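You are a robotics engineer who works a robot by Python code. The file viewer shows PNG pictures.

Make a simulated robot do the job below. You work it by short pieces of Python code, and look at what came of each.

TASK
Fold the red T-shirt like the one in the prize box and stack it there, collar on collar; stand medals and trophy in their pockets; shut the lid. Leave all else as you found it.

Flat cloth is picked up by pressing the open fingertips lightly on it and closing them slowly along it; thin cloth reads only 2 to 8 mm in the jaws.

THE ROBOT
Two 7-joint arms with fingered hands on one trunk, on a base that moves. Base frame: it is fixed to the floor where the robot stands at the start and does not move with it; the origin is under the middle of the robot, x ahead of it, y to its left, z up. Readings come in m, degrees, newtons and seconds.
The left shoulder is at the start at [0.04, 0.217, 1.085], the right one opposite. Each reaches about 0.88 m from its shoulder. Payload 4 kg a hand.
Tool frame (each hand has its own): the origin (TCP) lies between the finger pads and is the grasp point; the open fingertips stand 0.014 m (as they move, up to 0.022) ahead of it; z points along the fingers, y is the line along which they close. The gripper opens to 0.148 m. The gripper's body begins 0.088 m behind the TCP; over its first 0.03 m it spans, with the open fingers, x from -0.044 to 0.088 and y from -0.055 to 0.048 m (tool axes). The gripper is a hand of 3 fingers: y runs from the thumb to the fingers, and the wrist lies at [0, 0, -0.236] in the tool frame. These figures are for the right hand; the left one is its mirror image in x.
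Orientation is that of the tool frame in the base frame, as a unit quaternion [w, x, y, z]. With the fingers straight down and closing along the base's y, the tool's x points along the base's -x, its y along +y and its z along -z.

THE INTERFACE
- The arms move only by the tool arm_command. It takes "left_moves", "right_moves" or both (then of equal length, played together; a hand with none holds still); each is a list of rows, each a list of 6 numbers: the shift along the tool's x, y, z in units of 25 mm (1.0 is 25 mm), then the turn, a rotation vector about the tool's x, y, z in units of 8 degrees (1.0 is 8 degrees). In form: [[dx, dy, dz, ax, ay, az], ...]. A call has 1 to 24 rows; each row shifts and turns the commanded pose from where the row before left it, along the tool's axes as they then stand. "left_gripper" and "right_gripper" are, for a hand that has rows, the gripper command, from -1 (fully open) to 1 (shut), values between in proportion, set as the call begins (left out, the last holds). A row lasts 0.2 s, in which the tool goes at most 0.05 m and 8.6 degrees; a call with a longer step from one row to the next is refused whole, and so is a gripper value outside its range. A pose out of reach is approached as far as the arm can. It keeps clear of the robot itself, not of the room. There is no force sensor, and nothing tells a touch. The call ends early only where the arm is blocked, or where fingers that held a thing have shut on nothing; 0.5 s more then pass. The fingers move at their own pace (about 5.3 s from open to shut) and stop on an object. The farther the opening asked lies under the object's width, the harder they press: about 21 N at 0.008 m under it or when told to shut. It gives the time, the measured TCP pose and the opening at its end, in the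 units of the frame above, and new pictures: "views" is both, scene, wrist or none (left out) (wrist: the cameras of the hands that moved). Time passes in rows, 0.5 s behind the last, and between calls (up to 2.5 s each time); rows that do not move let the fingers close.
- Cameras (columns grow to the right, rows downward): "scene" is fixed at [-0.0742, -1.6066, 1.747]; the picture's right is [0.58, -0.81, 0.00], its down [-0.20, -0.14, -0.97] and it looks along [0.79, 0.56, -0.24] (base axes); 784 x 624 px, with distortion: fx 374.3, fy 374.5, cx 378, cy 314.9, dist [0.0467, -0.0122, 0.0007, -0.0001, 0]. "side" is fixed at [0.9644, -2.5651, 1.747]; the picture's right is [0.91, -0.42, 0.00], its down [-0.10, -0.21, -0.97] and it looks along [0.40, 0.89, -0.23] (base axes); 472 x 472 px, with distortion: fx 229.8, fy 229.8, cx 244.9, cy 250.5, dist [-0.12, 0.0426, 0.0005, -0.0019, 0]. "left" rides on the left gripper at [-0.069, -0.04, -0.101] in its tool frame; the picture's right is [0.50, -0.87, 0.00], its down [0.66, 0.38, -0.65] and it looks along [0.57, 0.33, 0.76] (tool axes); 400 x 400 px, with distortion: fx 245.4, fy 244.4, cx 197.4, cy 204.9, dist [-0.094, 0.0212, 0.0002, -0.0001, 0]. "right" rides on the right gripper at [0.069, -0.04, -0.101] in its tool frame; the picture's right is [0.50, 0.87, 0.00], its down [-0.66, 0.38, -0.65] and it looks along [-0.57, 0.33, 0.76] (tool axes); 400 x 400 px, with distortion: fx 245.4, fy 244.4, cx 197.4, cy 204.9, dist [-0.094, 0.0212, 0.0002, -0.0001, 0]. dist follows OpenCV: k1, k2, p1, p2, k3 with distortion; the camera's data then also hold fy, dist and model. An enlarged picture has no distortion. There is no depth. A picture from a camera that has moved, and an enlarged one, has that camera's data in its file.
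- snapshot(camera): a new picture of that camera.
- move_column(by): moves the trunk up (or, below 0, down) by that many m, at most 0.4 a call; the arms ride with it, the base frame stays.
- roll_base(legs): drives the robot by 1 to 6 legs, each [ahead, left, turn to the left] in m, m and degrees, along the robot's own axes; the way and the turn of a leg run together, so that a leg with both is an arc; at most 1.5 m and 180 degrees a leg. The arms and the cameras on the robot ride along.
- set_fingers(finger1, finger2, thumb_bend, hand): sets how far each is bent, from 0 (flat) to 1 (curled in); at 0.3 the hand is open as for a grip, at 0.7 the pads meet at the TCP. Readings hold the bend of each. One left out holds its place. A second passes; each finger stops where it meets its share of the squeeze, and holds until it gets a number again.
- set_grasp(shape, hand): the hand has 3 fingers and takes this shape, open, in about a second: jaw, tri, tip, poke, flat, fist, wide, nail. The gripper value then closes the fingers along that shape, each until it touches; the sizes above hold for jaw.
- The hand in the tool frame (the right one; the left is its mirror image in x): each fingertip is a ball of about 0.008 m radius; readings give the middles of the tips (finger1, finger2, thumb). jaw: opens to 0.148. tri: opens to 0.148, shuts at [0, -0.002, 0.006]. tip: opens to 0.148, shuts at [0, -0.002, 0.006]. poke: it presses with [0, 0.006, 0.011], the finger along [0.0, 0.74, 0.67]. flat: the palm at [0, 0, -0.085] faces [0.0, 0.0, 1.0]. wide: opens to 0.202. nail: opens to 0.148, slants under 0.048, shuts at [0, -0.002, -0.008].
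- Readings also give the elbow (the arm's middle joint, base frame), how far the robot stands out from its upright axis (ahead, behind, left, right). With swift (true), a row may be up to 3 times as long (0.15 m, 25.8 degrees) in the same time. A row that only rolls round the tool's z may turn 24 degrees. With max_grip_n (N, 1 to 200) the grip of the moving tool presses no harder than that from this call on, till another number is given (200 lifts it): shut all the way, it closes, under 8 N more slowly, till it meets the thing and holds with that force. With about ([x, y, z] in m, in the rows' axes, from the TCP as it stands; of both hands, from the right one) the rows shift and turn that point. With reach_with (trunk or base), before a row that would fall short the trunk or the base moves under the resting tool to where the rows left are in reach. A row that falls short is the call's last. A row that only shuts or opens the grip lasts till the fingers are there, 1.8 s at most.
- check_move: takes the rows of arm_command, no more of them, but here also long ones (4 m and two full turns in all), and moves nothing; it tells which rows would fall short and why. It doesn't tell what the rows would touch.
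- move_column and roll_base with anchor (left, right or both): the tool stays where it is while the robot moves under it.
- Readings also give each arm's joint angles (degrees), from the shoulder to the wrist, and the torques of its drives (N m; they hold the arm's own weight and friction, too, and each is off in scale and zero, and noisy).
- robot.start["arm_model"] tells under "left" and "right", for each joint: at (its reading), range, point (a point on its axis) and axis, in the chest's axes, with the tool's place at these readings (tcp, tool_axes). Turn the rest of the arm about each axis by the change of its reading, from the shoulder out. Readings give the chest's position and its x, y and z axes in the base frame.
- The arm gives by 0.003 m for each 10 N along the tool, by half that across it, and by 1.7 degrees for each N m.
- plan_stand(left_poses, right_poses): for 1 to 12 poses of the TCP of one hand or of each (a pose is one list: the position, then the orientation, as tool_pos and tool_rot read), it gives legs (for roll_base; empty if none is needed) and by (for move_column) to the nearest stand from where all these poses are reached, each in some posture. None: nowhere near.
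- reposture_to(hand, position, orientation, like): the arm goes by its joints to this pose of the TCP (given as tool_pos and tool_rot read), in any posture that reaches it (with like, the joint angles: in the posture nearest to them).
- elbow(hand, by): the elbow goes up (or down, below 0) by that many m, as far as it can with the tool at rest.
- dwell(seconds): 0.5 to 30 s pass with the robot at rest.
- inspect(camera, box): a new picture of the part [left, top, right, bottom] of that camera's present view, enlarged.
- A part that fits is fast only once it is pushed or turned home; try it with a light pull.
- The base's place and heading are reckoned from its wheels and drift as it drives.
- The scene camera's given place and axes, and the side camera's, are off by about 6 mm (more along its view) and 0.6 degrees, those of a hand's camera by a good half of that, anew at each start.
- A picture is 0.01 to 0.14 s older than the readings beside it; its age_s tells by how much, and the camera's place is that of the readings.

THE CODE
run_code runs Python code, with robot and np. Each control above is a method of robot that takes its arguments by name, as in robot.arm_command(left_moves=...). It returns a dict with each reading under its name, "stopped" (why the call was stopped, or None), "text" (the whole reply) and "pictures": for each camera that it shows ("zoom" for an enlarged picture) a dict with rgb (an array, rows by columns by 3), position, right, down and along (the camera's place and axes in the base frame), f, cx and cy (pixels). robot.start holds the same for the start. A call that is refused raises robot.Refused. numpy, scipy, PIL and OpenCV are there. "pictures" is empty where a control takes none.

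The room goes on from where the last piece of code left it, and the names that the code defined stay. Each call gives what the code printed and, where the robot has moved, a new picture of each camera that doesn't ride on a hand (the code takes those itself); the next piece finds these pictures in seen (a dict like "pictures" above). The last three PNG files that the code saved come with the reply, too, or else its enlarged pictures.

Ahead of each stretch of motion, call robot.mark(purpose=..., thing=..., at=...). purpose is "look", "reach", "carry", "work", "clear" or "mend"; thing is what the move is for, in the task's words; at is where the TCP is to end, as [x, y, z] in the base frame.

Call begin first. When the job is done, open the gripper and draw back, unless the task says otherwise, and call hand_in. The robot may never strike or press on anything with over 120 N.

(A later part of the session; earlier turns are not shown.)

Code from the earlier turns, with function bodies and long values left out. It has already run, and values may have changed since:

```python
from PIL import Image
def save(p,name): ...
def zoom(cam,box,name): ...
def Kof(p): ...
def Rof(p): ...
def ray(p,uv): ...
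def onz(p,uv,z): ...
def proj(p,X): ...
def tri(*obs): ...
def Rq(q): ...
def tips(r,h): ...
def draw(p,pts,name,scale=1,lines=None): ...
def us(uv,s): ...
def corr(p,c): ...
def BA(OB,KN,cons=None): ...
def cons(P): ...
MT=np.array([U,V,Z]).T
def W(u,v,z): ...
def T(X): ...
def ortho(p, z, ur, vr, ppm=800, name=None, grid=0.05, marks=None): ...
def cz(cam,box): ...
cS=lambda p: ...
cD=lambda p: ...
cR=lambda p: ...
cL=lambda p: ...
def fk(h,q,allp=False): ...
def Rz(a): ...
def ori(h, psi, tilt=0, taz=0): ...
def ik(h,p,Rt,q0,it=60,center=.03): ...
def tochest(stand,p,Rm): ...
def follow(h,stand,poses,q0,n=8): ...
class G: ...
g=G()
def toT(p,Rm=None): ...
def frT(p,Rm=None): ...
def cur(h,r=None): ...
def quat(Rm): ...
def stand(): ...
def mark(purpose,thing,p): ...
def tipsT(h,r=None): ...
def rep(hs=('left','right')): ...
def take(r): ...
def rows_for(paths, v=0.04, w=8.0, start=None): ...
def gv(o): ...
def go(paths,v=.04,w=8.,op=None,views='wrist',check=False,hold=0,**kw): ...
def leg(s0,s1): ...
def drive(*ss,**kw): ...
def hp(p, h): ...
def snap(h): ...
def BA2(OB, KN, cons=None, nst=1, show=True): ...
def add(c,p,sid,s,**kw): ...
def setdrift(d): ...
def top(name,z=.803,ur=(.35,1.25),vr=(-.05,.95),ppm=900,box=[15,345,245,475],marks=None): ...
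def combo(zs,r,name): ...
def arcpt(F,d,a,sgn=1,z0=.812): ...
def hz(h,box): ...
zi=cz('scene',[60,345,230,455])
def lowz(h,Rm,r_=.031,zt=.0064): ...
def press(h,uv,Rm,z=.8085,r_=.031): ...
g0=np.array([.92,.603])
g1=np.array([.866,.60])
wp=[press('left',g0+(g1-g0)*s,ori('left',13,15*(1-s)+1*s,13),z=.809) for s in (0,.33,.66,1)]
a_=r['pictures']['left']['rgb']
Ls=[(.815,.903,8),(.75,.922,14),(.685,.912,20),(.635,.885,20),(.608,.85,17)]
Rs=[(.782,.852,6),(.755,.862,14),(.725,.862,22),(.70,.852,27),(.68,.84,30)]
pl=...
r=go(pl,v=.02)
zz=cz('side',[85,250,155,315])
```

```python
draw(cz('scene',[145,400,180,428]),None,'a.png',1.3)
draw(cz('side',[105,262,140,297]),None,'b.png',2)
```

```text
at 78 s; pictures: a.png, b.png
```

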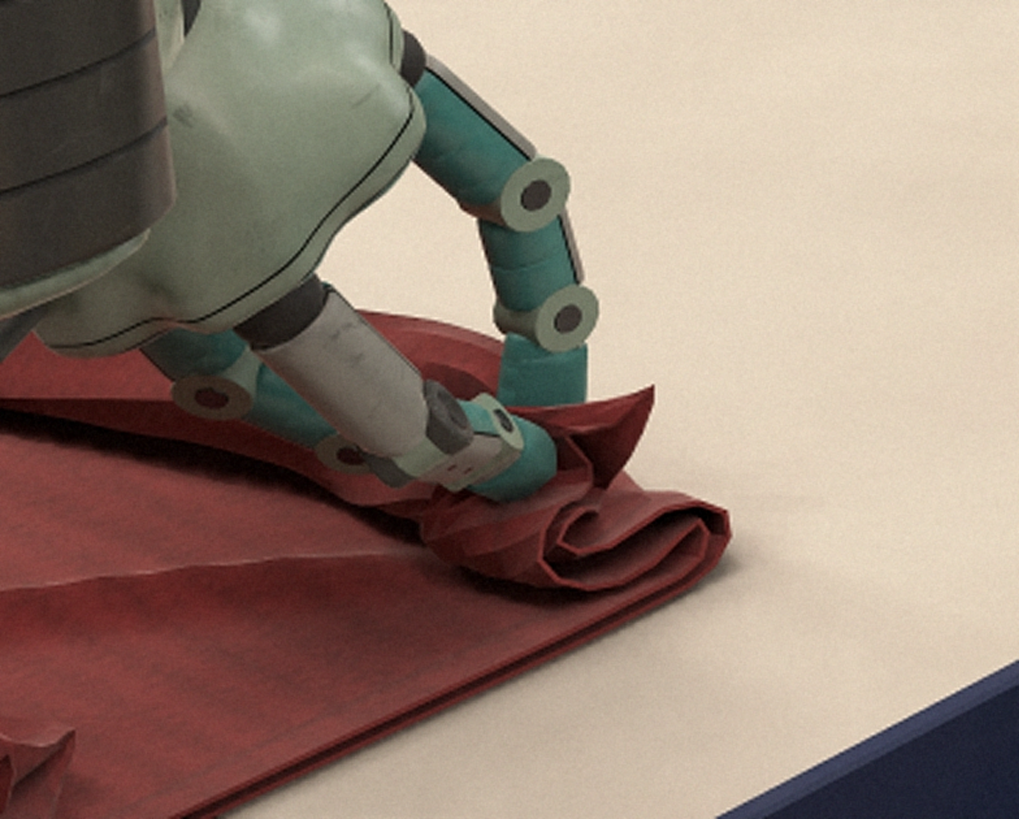

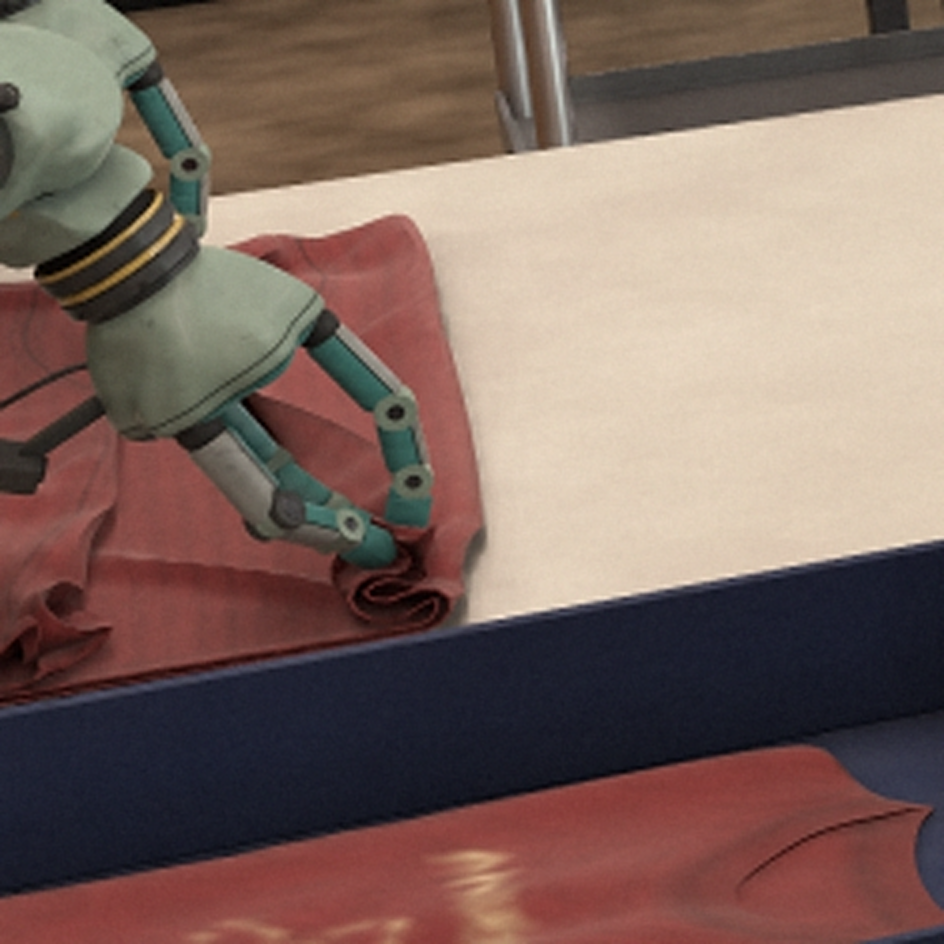

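```python
mark('work','red T-shirt, fold the far side',[.635,.125,.836])
r=go({'left':[([.598,.603,.845],ori('left',-6,12,0))],'right':[([.635,.124,.838],ori('right',5,16,0))]},v=.011,views='none')
draw(cz('scene',[125,395,180,440]),None,'c.png',1)
mark('clear','red T-shirt',[.66,.125,.89])
r=go({'left':[([.598,.603,.846],None)],'right':[([.635,.124,.839],None)]},op={'left':.046,'right':.046},hold=6,views='none')
r=go({'left':[([.60,.603,.875],None),([.655,.595,.92],ori('left',-60,10,180))],'right':[([.637,.124,.868],None),([.675,.13,.91],ori('right',55,10,180))]},v=[.015,.03])
rep()
zz=cz('side',[85,250,155,315]);ortho(zz,.803,(.35,1.0),(0,.95),1000,'b.png')
combo(cz('scene',[65,365,195,455]),r,'a.png')
```

```text
left rows 5 err mm [-0.3 -1.1 -1. ] deg [-0.  -0.2  0.1]
right rows 5 err mm [0.2 0.4 0.2] deg [-0.  -0.4 -0.1]
left rows 7 err mm [-0.4 -1.  -0.8] deg [-0.  -0.2  0.1]
right rows 7 err mm [-0.2  0.4 -0.2] deg [-0.  -0.4 -0.1]
left rows 10 err mm [-0.1 -0.7 -0.1] deg [-0.  -0.3  0.1]
right rows 10 err mm [0.3 1.  0.2] deg [ 0.2 -0.2  0.1]
t 85.2 stopped None stand [ 0.165   0.376  -6.0769  1.0857]
  left [0.6549 0.5943 0.9199] zax [-0.169 -0.001 -0.986] open 0.0479 q [103.4, 48.4, -97.1, 100.5, -112.9, 118.7, 78.1] tau [18.3, -3.11, 6.49, 1.04, 0.1, 0.38, 0.02]
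  right [0.6753 0.131  0.9102] zax [-0.17   0.002 -0.985] open 0.0476 q [107.4, 30.2, -109.4, 82.3, -101.7, 108.2, 72.2] tau [18.63, -0.96, 6.84, -0.94, 0.22, 0.07, -0.08]
at 85 s; pictures: scene, side, c.png, b.png, a.png
```

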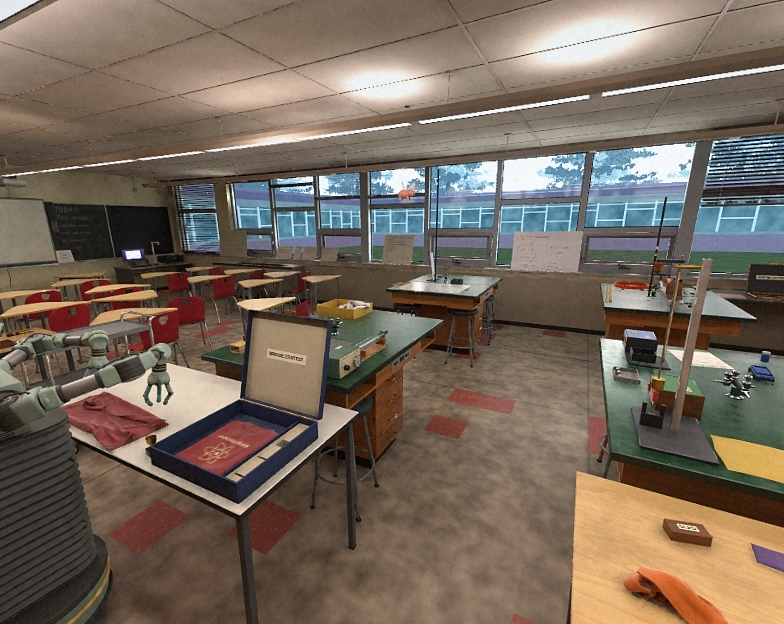

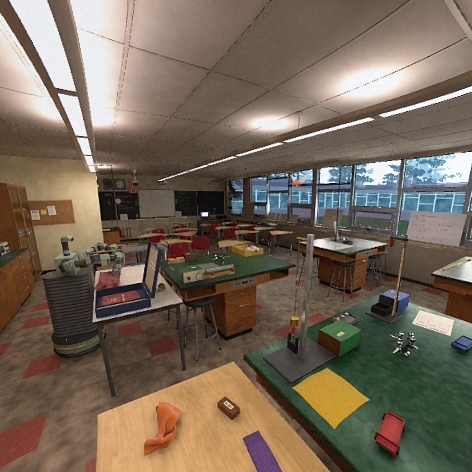

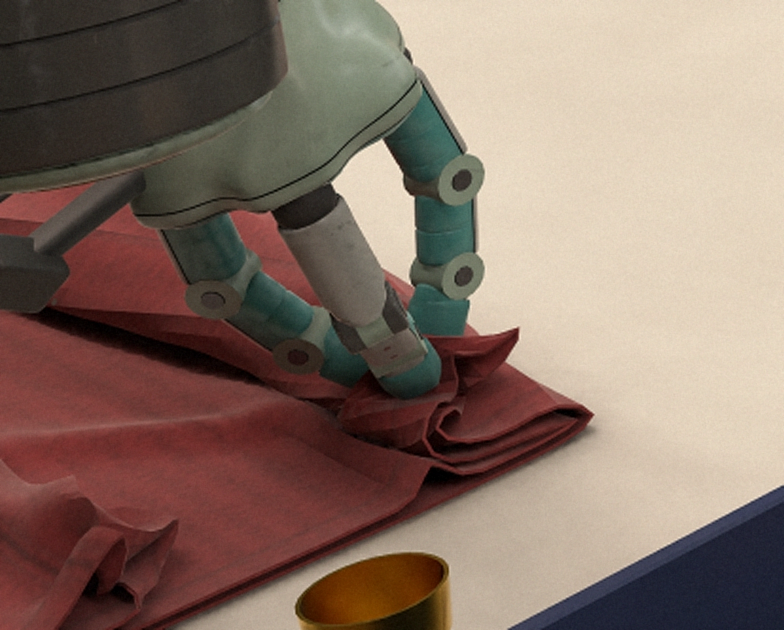

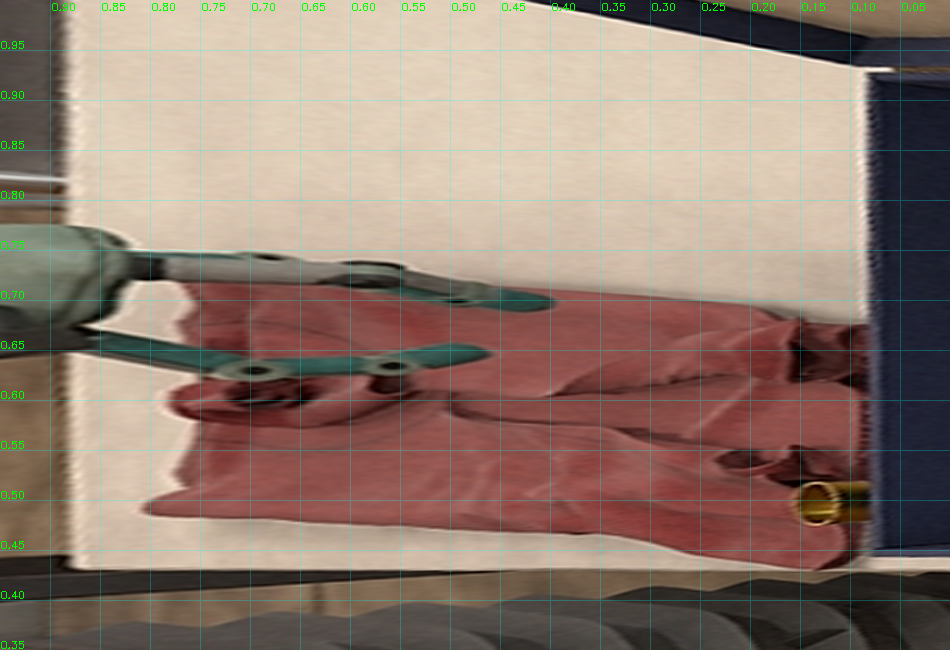

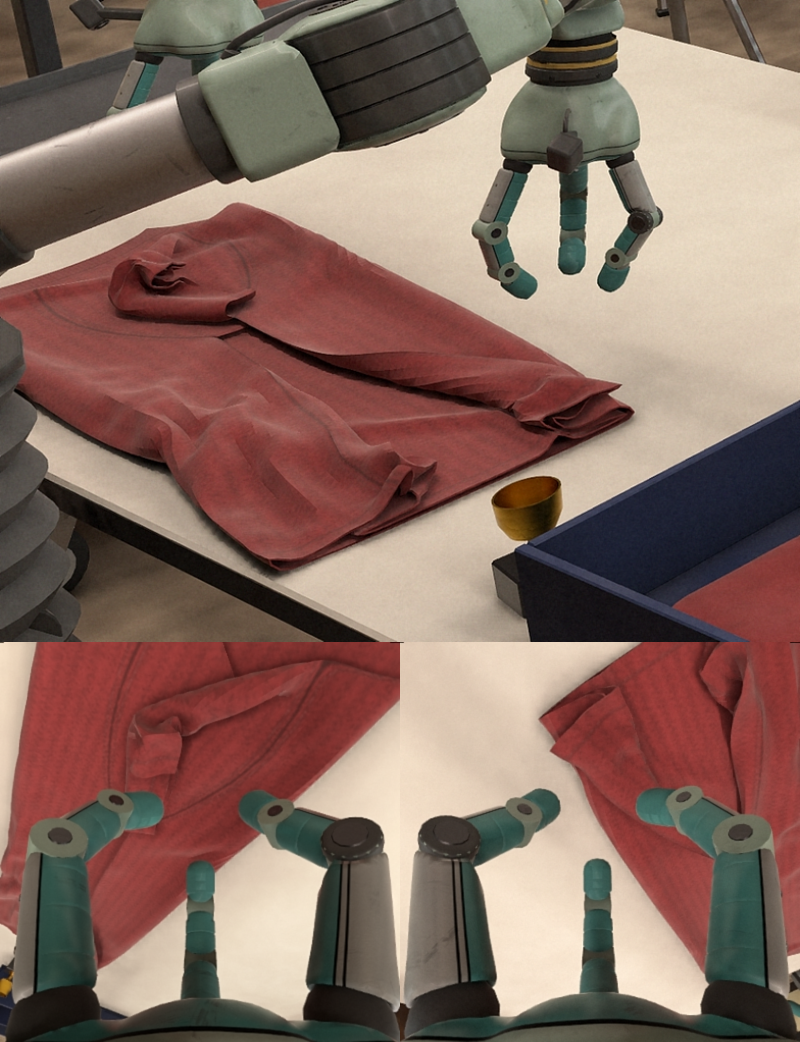

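```python
ortho(hp(snap('left'),'left'),.81,(.38,.85),(.05,.85),1200,'a.png')
ortho(hp(snap('right'),'right'),.81,(.38,.85),(.05,.85),1200,'b.png')
zs=cz('scene',[60,380,180,455]);ortho(zs,.806,(.38,.85),(.05,.85),1200,'c.png')
```

```text
at 85 s; pictures: a.png, b.png, c.png
```

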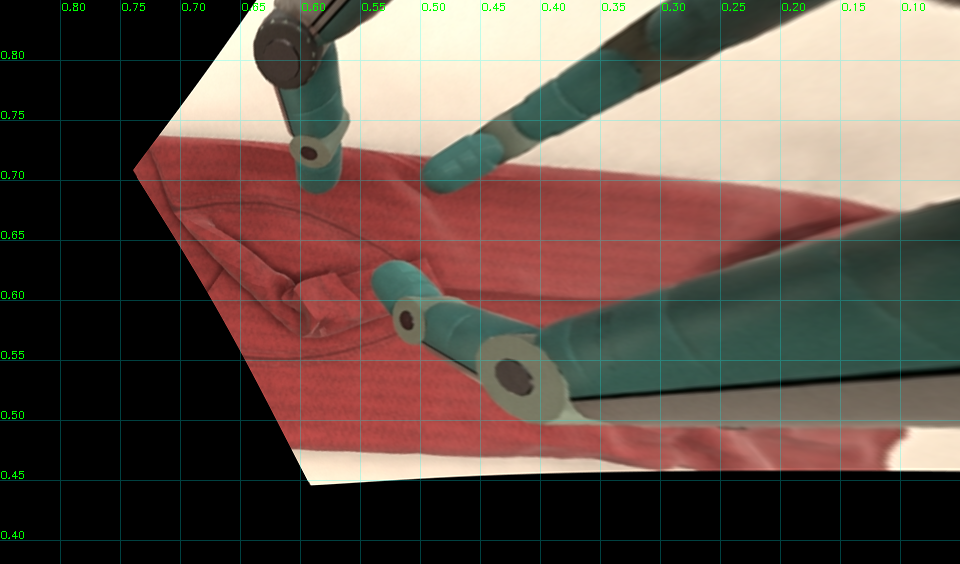

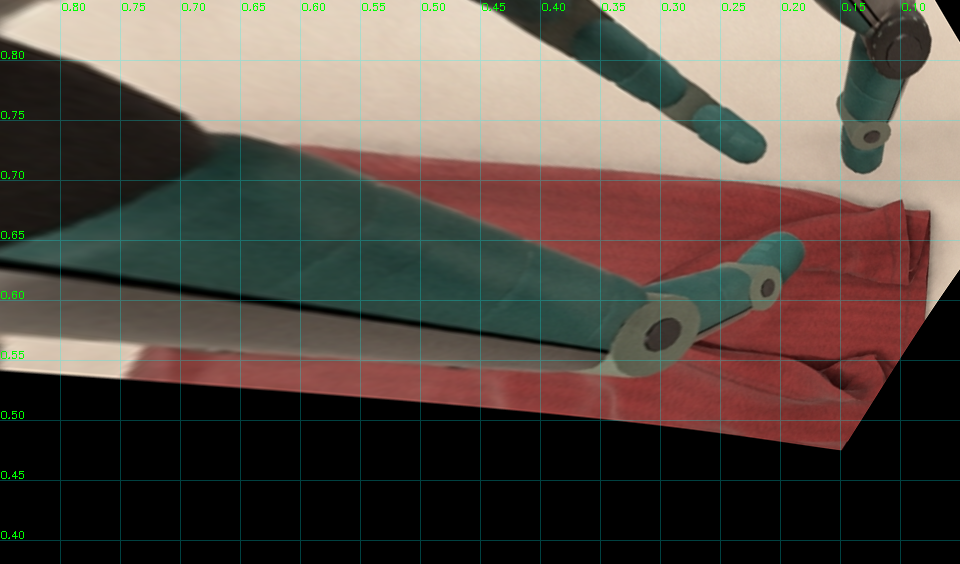

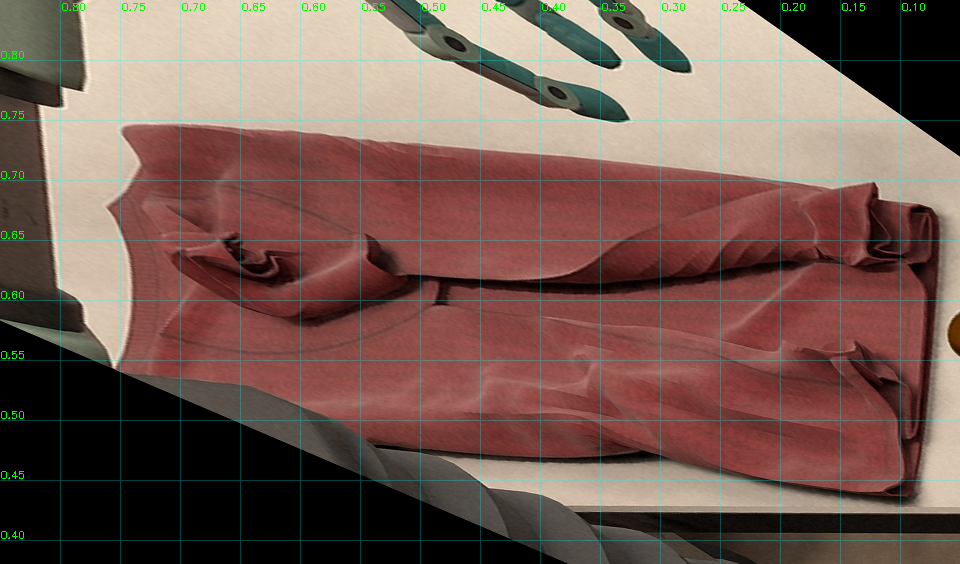

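```python
oL=ori('left',-60,15,180);oR=ori('right',60,15,180)
pl={'left':[([.682,.585,.86],oL),([.675,.585,.842],oL),([.65,.586,.8405],oL),([.50,.595,.8395],oL),([.50,.595,.90],ori('left',-60,12,180))],
    'right':[([.72,.135,.86],oR),([.715,.135,.837],oR),([.69,.135,.8355],oR),([.555,.14,.835],oR),([.555,.14,.90],ori('right',60,12,180))]}
mark('work','red T-shirt, smooth the far cuff and hem',[.50,.595,.84])
vv=[.03,.012,.013,.014,.03]
go(pl,v=vv,check=True)
r=go(pl,v=vv)
rep()
zs=cz('scene',[60,380,180,455]);ortho(zs,.806,(.38,.85),(.0,.85),1100,'c.png')
combo(zs,r,'a.png')
zz=cz('side',[85,250,155,315]);ortho(zz,.803,(.35,.85),(0,.95),1000,'b.png')
```

```text
21 rows: every row is in reach
left fingertips at the last pose, as now bent (base frame): [[0.383, 0.646, 0.901], [0.432, 0.627, 0.89], [0.424, 0.68, 0.89]]
right fingertips at the last pose, as now bent (base frame): [[0.5, 0.205, 0.9], [0.542, 0.237, 0.89], [0.549, 0.185, 0.89]]
left rows 21 err mm [-0.7 -1.4 -1.2] deg [0.2 0.1 0.2]
right rows 21 err mm [ 0.6  0.5 -0.8] deg [ 0.2 -0.  -0. ]
t 90.1 stopped None stand [ 0.165   0.376  -6.0769  1.0848]
  left [0.4993 0.5936 0.8988] zax [-0.209  0.002 -0.978] open 0.0479 q [97.9, 59.2, -89.3, 134.4, -108.8, 115.8, 103.6] tau [15.02, -2.48, 5.35, 1.16, 0.2, 0.5, -0.1]
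  right [0.5556 0.1405 0.8992] zax [-0.207  0.004 -0.978] open 0.0476 q [108.5, 41.1, -106.9, 112.0, -101.0, 104.3, 87.9] tau [16.07, -2.76, 7.39, -0.98, 0.43, 0.24, -0.12]
at 90 s; pictures: scene, side, c.png, a.png, b.png
```

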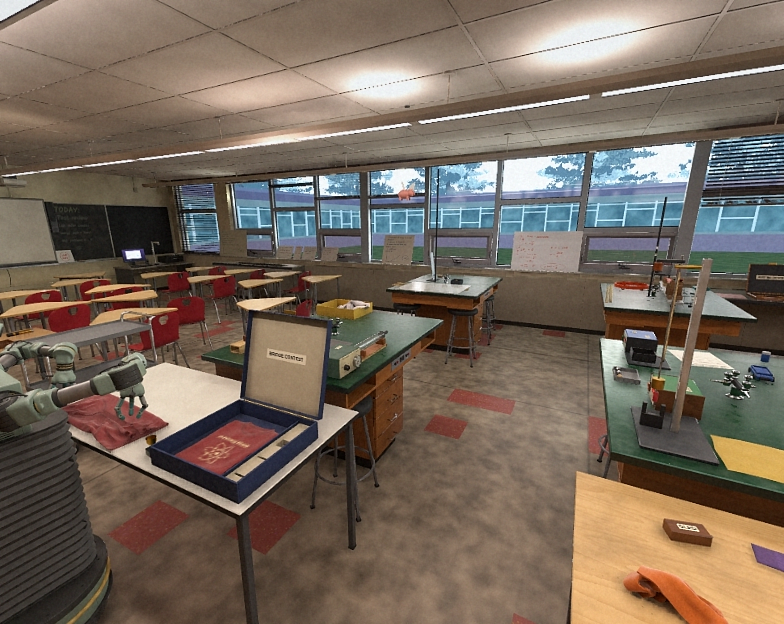

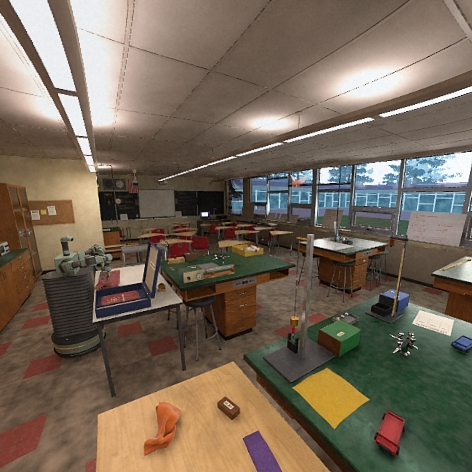

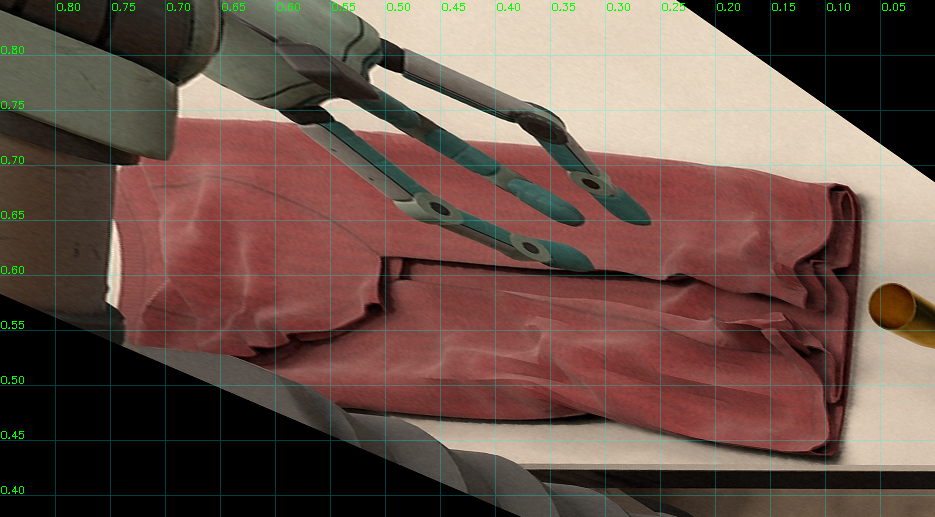

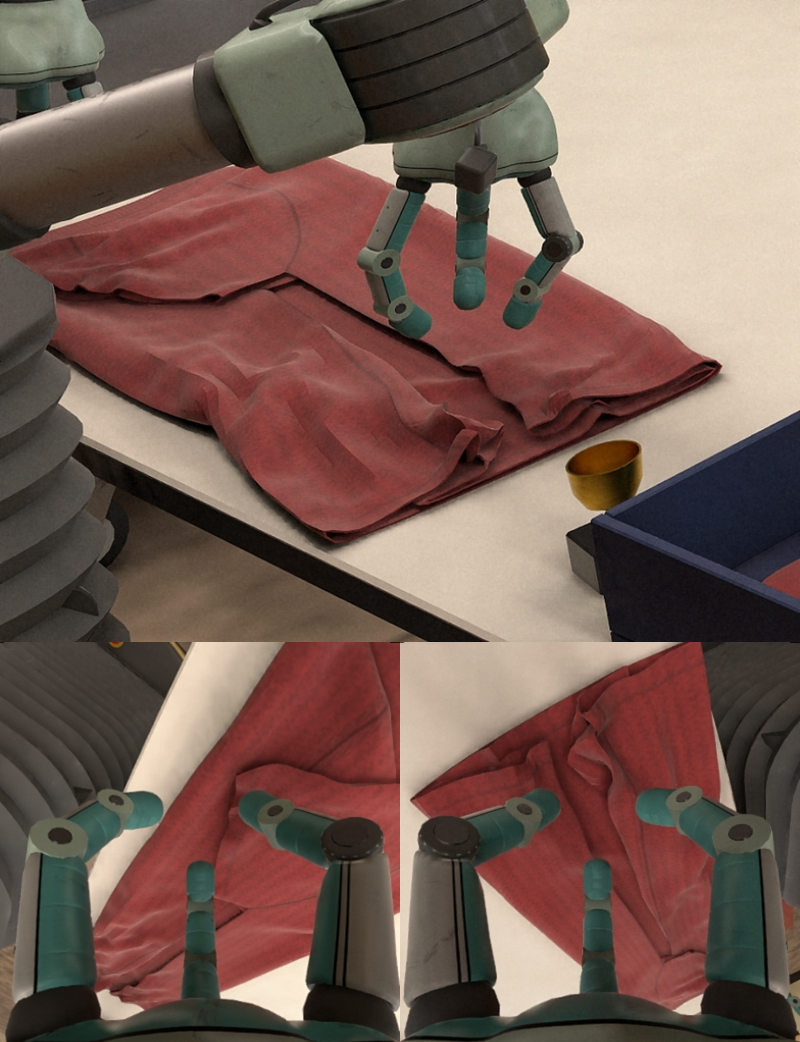

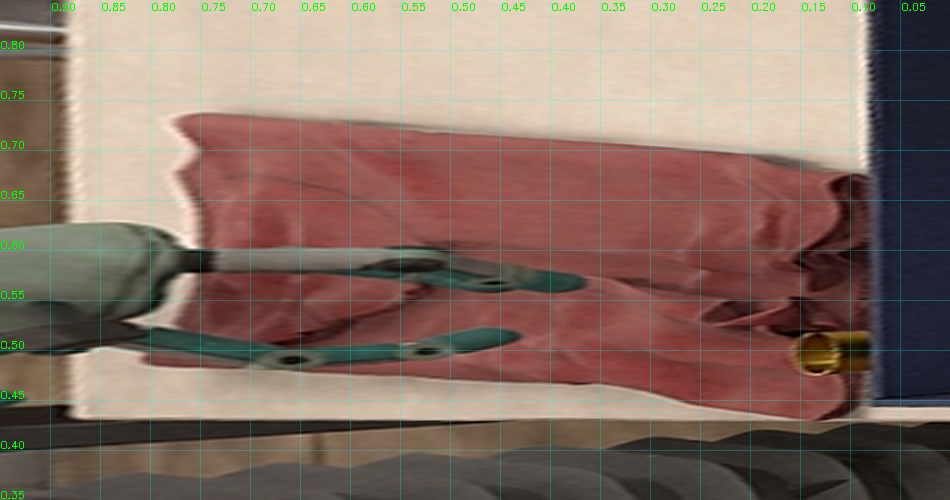

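```python
ortho(hp(snap('right'),'right'),.808,(.38,.75),(.03,.35),2400,'a.png')
draw(cz('scene',[105,405,175,455]),None,'b.png',1.3)
def segd(a,b,c,d):
    s=np.linspace(0,1,15)[:,None];A=a+(b-a)*s;B=c+(d-c)*s;return np.linalg.norm(A[:,None]-B[None],axis=2).min()
def both(st,PL,PR,qL,qR,n=6):
    for a,b in zip(PL,PR):
        qL=follow('left',st,[a],qL,n);qR=follow('right',st,[b],qR,n)
        ch={}
        for h,q in (('left',qL),('right',qR)):
            t,Ro,pts,ax=fk(h,q,True);ch[h]=[pts[1],pts[3],pts[5],t]
        D=np.array([[segd(ch['left'][i],ch['left'][i+1],ch['right'][j],ch['right'][j+1]) for j in range(3)] for i in range(3)])
        print('    min gap %.3f'%D.min(),np.unravel_index(D.argmin(),D.shape),'right wrist',ch['right'][2].round(2))
    return qL,qR
sA=(.12,.49,-50,1.085);sB=(.138,.72,-50,1.085)
qL,qR=both(sA,[([.652,.112,.87],ori('left',-116)),([.652,.112,.82],ori('left',-116)),([.665,.26,.975],ori('left',-116,15,-95))],[([.478,.128,.87],ori('right',56)),([.478,.128,.82],ori('right',56)),([.49,.275,.975],ori('right',56,15,-95))],g.r['left_joint angles'],g.r['right_joint angles'])
qL,qR=both(sB,[([.693,.595,.865],ori('left',-116,30,-95)),([.69,.57,.86],ori('left',-150,15,85)),([.705,.73,.86],ori('left',-150,15,85)),([.68,.42,.82],ori('left',-150))],[([.518,.61,.865],ori('right',56,30,-95)),([.515,.585,.86],ori('right',90,15,85)),([.53,.745,.86],ori('right',90,15,85)),([.5,.43,.82],ori('right',30))],qL,qR)
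```

```text
left [0.652 0.112 0.87 ] [  99.   18. -107.   56. -105.  100.   59.] err 0.000 0.0 worst 0.000 elbow [0.6  0.39 1.13]
right [0.478 0.128 0.87 ] [ 102.    4. -106.   79. -102.   93.   58.] err 0.000 0.0 worst 0.000 elbow [0.21 0.05 1.16]
    min gap 0.168 (np.int64(1), np.int64(1)) right wrist [0.51 0.04 0.02]
left [0.652 0.112 0.82 ] [  94.   18. -107.   55. -106.   95.   61.] err 0.000 0.0 worst 0.000 elbow [0.6  0.38 1.1 ]
right [0.478 0.128 0.82 ] [  97.    3. -108.   79. -105.   89.   61.] err 0.000 0.0 worst 0.000 elbow [0.22 0.05 1.12]
    min gap 0.169 (np.int64(1), np.int64(1)) right wrist [ 0.51  0.04 -0.03]
left [0.665 0.26  0.975] [ 109.   52.  -97.   98. -108.   98.   70.] err 0.000 0.0 worst 0.000 elbow [0.67 0.6  1.16]
right [0.49  0.275 0.975] [ 121.  -16. -103.   81.  -99.  103.   73.] err 0.000 0.0 worst 0.000 elbow [0.27 0.18 1.26]
    min gap 0.175 (np.int64(1), np.int64(1)) right wrist [0.36 0.19 0.12]
left [0.693 0.595 0.865] [  75.   80.  -77.  117. -108.   71.   70.] err 0.000 0.0 worst 0.000 elbow [0.66 0.99 1.07]
right [0.518 0.61  0.865] [ 107.  -23. -105.   77. -122.  118.   85.] err 0.124 15.1 worst 0.124 elbow [0.33 0.42 1.18]
    min gap 0.204 (np.int64(2), np.int64(1)) right wrist [0.36 0.22 0.02]
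left [0.69 0.57 0.86] [ 104.   46. -112.   95. -118.  113.   29.] err 0.000 0.0 worst 0.000 elbow [0.69 0.78 1.14]
right [0.515 0.585 0.86 ] [ 98. -11. -99.  86. -95.  82.  50.] err 0.000 0.0 worst 0.000 elbow [0.3  0.35 1.13]
    min gap 0.175 (np.int64(1), np.int64(2)) right wrist [0.39 0.16 0.  ]
left [0.705 0.73  0.86 ] [ 107.   72. -111.  114. -130.  122.   19.] err 0.000 0.0 worst 0.000 elbow [0.68 0.95 1.12]
right [0.53  0.745 0.86 ] [ 98. -23. -96.  78. -97.  81.  63.] err 0.075 7.8 worst 0.075 elbow [0.33 0.42 1.13]
    min gap 0.164 (np.int64(2), np.int64(2)) right wrist [0.34 0.23 0.01]
left [0.68 0.42 0.82] [  95.   32. -105.   77. -112.   94.   35.] err 0.000 0.0 worst 0.000 elbow [0.67 0.69 1.11]
right [0.5  0.43 0.82] [  98.   -2. -107.   85. -105.   87.   98.] err 0.000 0.0 worst 0.000 elbow [0.26 0.3  1.13]
    min gap 0.179 (np.int64(1), np.int64(1)) right wrist [ 0.45  0.09 -0.03]
at 90 s; pictures: a.png, b.png
```

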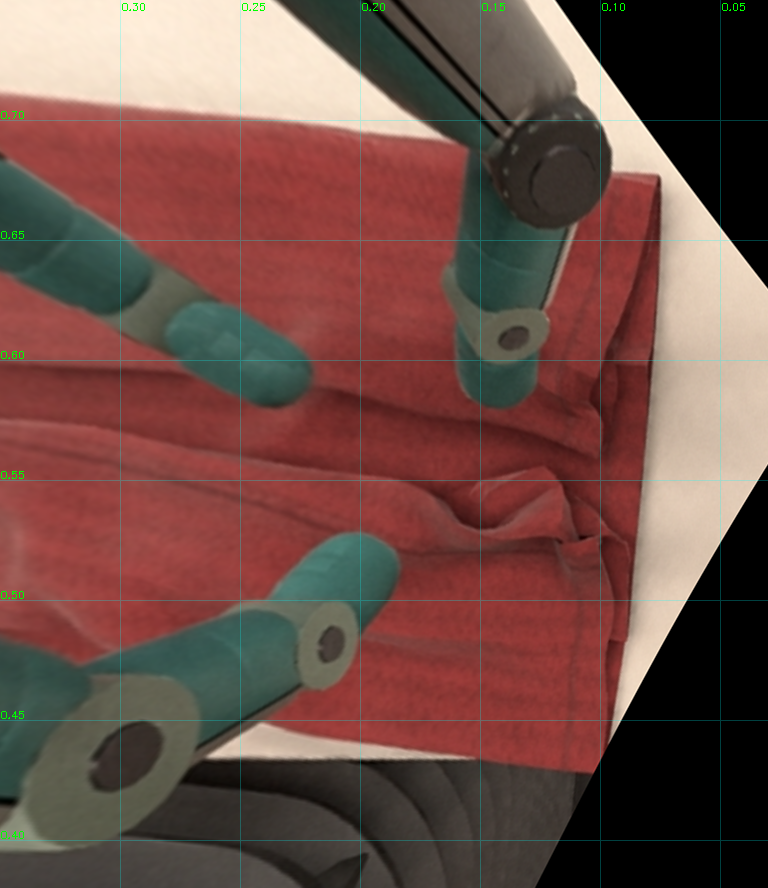

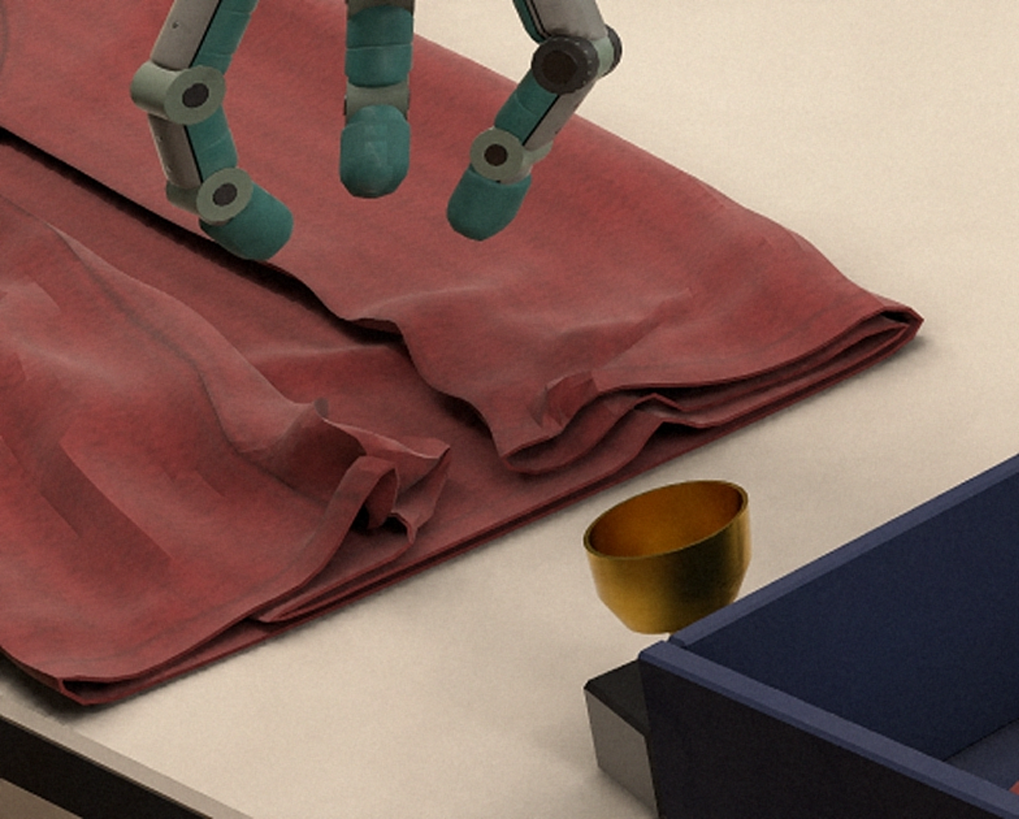

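```python
A_=cz('scene',[0,310,200,560]);draw(A_,None,'a.png',1.3)
B_=cz('side',[90,230,170,310]);draw(B_,None,'b.png',2)
sA=(.115,.48,-46,1.085);sB=(.137,.85,-46,1.085)
qL,qR=both(sA,[([.652,.112,.87],ori('left',-116)),([.652,.112,.82],ori('left',-116)),([.66,.19,.965],ori('left',-116,12,-95))],[([.478,.128,.87],ori('right',56)),([.478,.128,.82],ori('right',56)),([.485,.205,.965],ori('right',56,12,-95))],g.r['left_joint angles'],g.r['right_joint angles'])
qL,qR=both(sB,[([.693,.595,.865],ori('left',-116,20,-95)),([.69,.57,.86],ori('left',-150,15,85)),([.705,.73,.86],ori('left',-150,15,85)),([.68,.42,.82],ori('left',-150))],[([.518,.61,.865],ori('right',56,20,-95)),([.515,.585,.86],ori('right',90,15,85)),([.53,.745,.86],ori('right',90,15,85)),([.5,.43,.82],ori('right',30))],qL,qR)
```

```text
left [0.652 0.112 0.87 ] [  98.   12. -108.   50. -105.  100.   55.] err 0.000 0.0 worst 0.000 elbow [0.58 0.38 1.13]
right [0.478 0.128 0.87 ] [ 102.    8. -106.   83. -103.   93.   63.] err 0.000 0.0 worst 0.000 elbow [0.22 0.03 1.16]
    min gap 0.165 (np.int64(1), np.int64(1)) right wrist [0.51 0.02 0.02]
left [0.652 0.112 0.82 ] [  93.   12. -107.   50. -106.   95.   57.] err 0.000 0.0 worst 0.000 elbow [0.59 0.38 1.1 ]
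right [0.478 0.128 0.82 ] [  97.    7. -108.   83. -106.   88.   65.] err 0.000 0.0 worst 0.000 elbow [0.23 0.03 1.13]
    min gap 0.165 (np.int64(1), np.int64(1)) right wrist [ 0.51  0.02 -0.03]
left [0.66  0.19  0.965] [ 108.   35. -101.   81. -104.   96.   66.] err 0.000 0.0 worst 0.000 elbow [0.64 0.52 1.18]
right [0.485 0.205 0.965] [ 118.   -5. -106.   85. -100.  101.   70.] err 0.000 0.0 worst 0.000 elbow [0.25 0.11 1.25]
    min gap 0.173 (np.int64(1), np.int64(1)) right wrist [0.42 0.11 0.11]
left [0.693 0.595 0.865] [  92.   47.  -94.   94. -110.   80.   74.] err 0.000 0.0 worst 0.000 elbow [0.68 0.95 1.1 ]
right [0.518 0.61  0.865] [ 109.  -15. -112.   85. -110.   98.   83.] err 0.000 0.0 worst 0.000 elbow [0.33 0.52 1.19]
    min gap 0.174 (np.int64(1), np.int64(1)) right wrist [0.38 0.17 0.  ]
left [0.69 0.57 0.86] [ 101.   16. -117.   58. -107.  111.   17.] err 0.000 0.0 worst 0.000 elbow [0.62 0.78 1.14]
right [0.515 0.585 0.86 ] [  97.    5. -101.   83.  -94.   86.   33.] err 0.000 0.0 worst 0.000 elbow [0.26 0.41 1.13]
    min gap 0.167 (np.int64(1), np.int64(1)) right wrist [0.49 0.04 0.  ]
left [0.705 0.73  0.86 ] [ 107.   43. -117.   93. -114.  109.   27.] err 0.000 0.0 worst 0.000 elbow [0.68 0.94 1.16]
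right [0.53  0.745 0.86 ] [ 98. -12. -99.  85. -95.  81.  54.] err 0.000 0.0 worst 0.000 elbow [0.32 0.49 1.13]
    min gap 0.174 (np.int64(1), np.int64(1)) right wrist [0.39 0.16 0.  ]
left [0.68 0.42 0.82] [  88.  -10. -111.    2. -101.  104.   -5.] err 0.015 1.6 worst 0.015 elbow [0.5  0.66 1.06]
right [0.5  0.43 0.82] [  97.   11. -108.   74. -105.   90.   79.] err 0.000 0.0 worst 0.000 elbow [0.23 0.39 1.12]
    min gap 0.137 (np.int64(1), np.int64(2)) right wrist [ 0.55 -0.03 -0.03]
at 90 s; pictures: a.png, b.png
```

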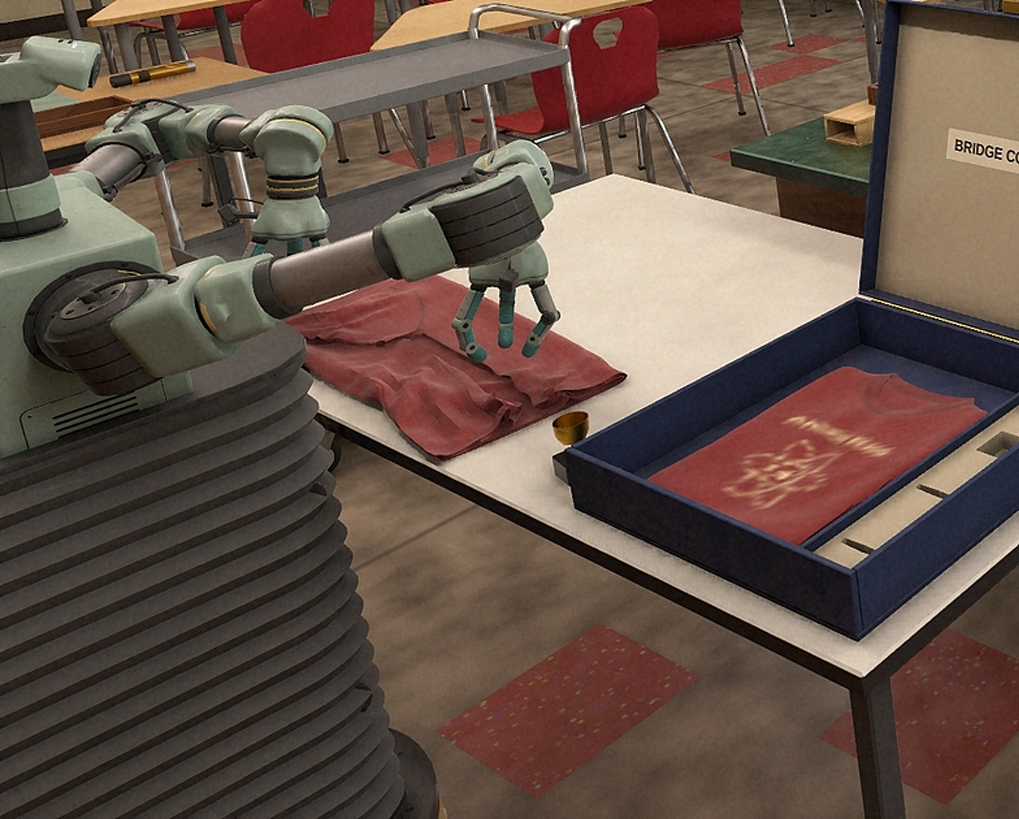

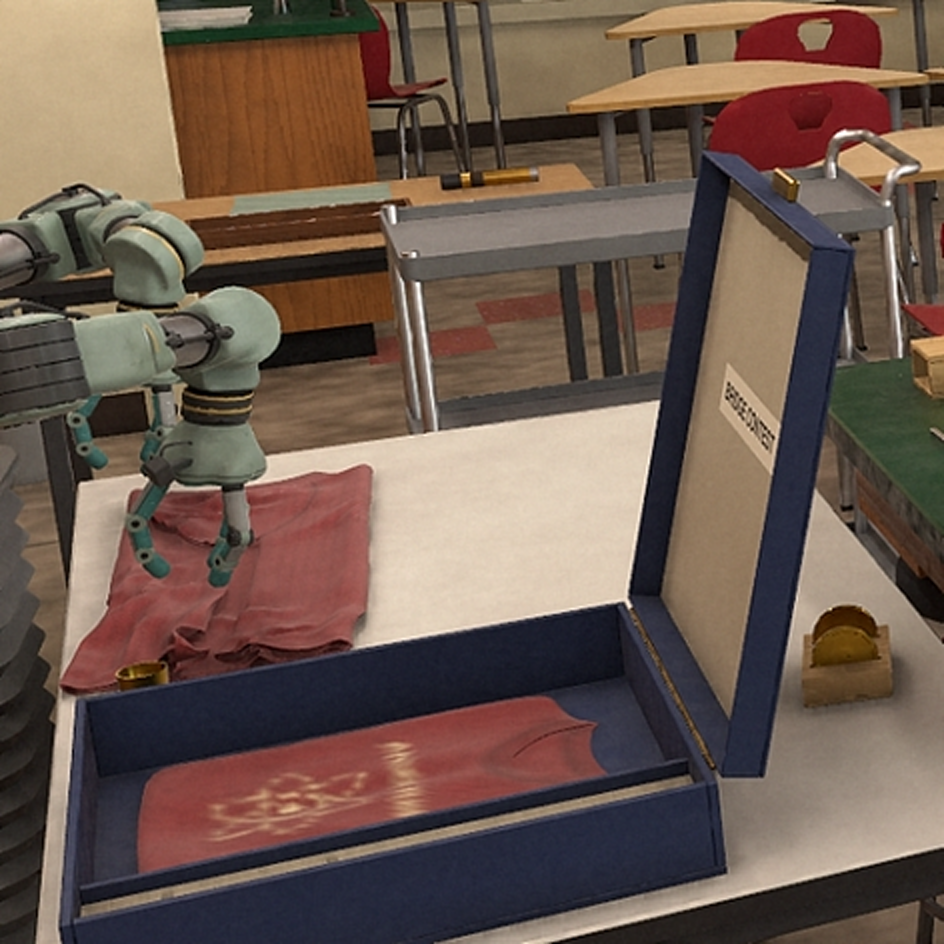

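```python
X,e=tri((cS(seen['scene']),(46,356)),(B_,us((408,255),2)));print('cart corner',T(X),e)
mark('reach','red T-shirt, hem corners',[.652,.112,.87])
r=drive((.115,.478,-46))
pl={'left':[([.655,.25,.92],ori('left',-112,4,180)),([.652,.112,.885],ori('left',-116))],'right':[([.39,.11,.91],ori('right',38,5,180)),([.478,.128,.885],ori('right',56))]}
go(pl,check=True)
r=go(pl,op={'left':.052,'right':.052})
rep()
L5=r['pictures']['left'];R5=r['pictures']['right']
ortho(hp(L5,'left'),.806,(.38,.78),(-.15,.25),2000,'a.png',marks=tipsT('left'))
ortho(hp(R5,'right'),.806,(.38,.78),(0,.4),2000,'b.png',marks=tipsT('right'))
zi=cz('scene',[90,370,200,460]);draw(zi,np.vstack([tipsT('right'),tipsT('left')])@MT.T,'c.png',1.3)
```

```text
cart corner [0.8494 1.6322 0.8673] [0.0237, 0.0237]
t 92.4 stopped None stand [  0.1223   0.4776 -45.4769   1.0848]
  left [0.5135 0.4361 0.8985] zax [-0.16   0.135 -0.978] open 0.0479 q [97.9, 59.2, -89.4, 134.2, -108.8, 115.8, 103.5] tau [14.64, -1.21, 5.94, 1.75, 0.3, 0.41, -0.07]
  right [0.2696 0.0498 0.8988] zax [-0.159  0.135 -0.978] open 0.0476 q [108.5, 41.1, -106.9, 111.8, -100.9, 104.3, 87.8] tau [16.19, -1.86, 7.48, -0.51, 0.34, 0.25, -0.03]
10 rows: every row is in reach
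left fingertips at the last pose, as now bent (base frame): [[0.61, 0.218, 0.881], [0.622, 0.166, 0.88], [0.662, 0.202, 0.88]]
right fingertips at the last pose, as now bent (base frame): [[0.424, 0.186, 0.88], [0.47, 0.215, 0.88], [0.473, 0.162, 0.88]]
left rows 10 err mm [0.5 1.5 0.5] deg [0.2 0.3 0.2]
right rows 10 err mm [-0.3  1.4  0.4] deg [-0.   0.2  0.1]
t 95.1 stopped None stand [  0.1223   0.4776 -45.3769   1.0848]
  left [0.6525 0.1135 0.8855] zax [-0.006  0.003 -1.   ] open 0.0528 q [97.0, 14.6, -97.6, 55.9, -115.6, 108.0, 55.6] tau [23.92, -1.03, 5.43, 1.02, -0.15, 0.2, 0.02]
  right [0.4777 0.1294 0.8854] zax [-0.004 -0.001 -1.   ] open 0.0525 q [103.9, 9.7, -103.5, 87.9, -104.7, 95.6, 65.1] tau [17.94, 0.28, 7.7, -1.24, 0.09, -0.04, -0.11]
Traceback (most recent call last):
  File "code47", line 10, in <module>
    ortho(hp(L5,'left'),.806,(.38,.78),(-.15,.25),2000,'a.png',marks=tipsT('left'))
    ~~~~~^^^^^^^^^^^^^^^^^^^^^^^^^^^^^^^^^^^^^^^^^^^^^^^^^^^^^^^^^^^^^^^^^^^^^^^^^^
  File "code9", line 23, in ortho
    for m in marks or []:
             ^^^^^^^^^^^
ValueError: The truth value of an array with more than one element is ambiguous. Use a.any() or a.all()
at 95 s; pictures: scene, side
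```

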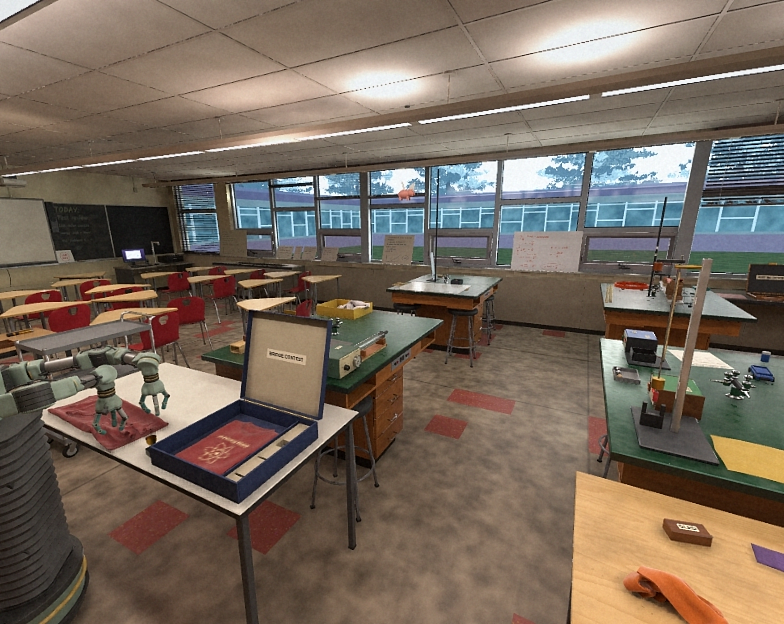

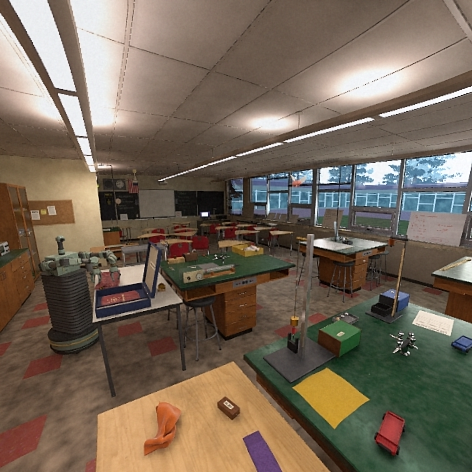

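```python
ortho(hp(L5,'left'),.806,(.38,.78),(-.15,.25),2000,'a.png',marks=list(tipsT('left')))
ortho(hp(R5,'right'),.806,(.38,.78),(0,.4),2000,'b.png',marks=list(tipsT('right')))
zi=cz('scene',[40,370,200,460]);draw(zi,np.vstack([tipsT('right'),tipsT('left')])@MT.T,'c.png',1.3)
```

```text
at 95 s; pictures: a.png, b.png, c.png
```

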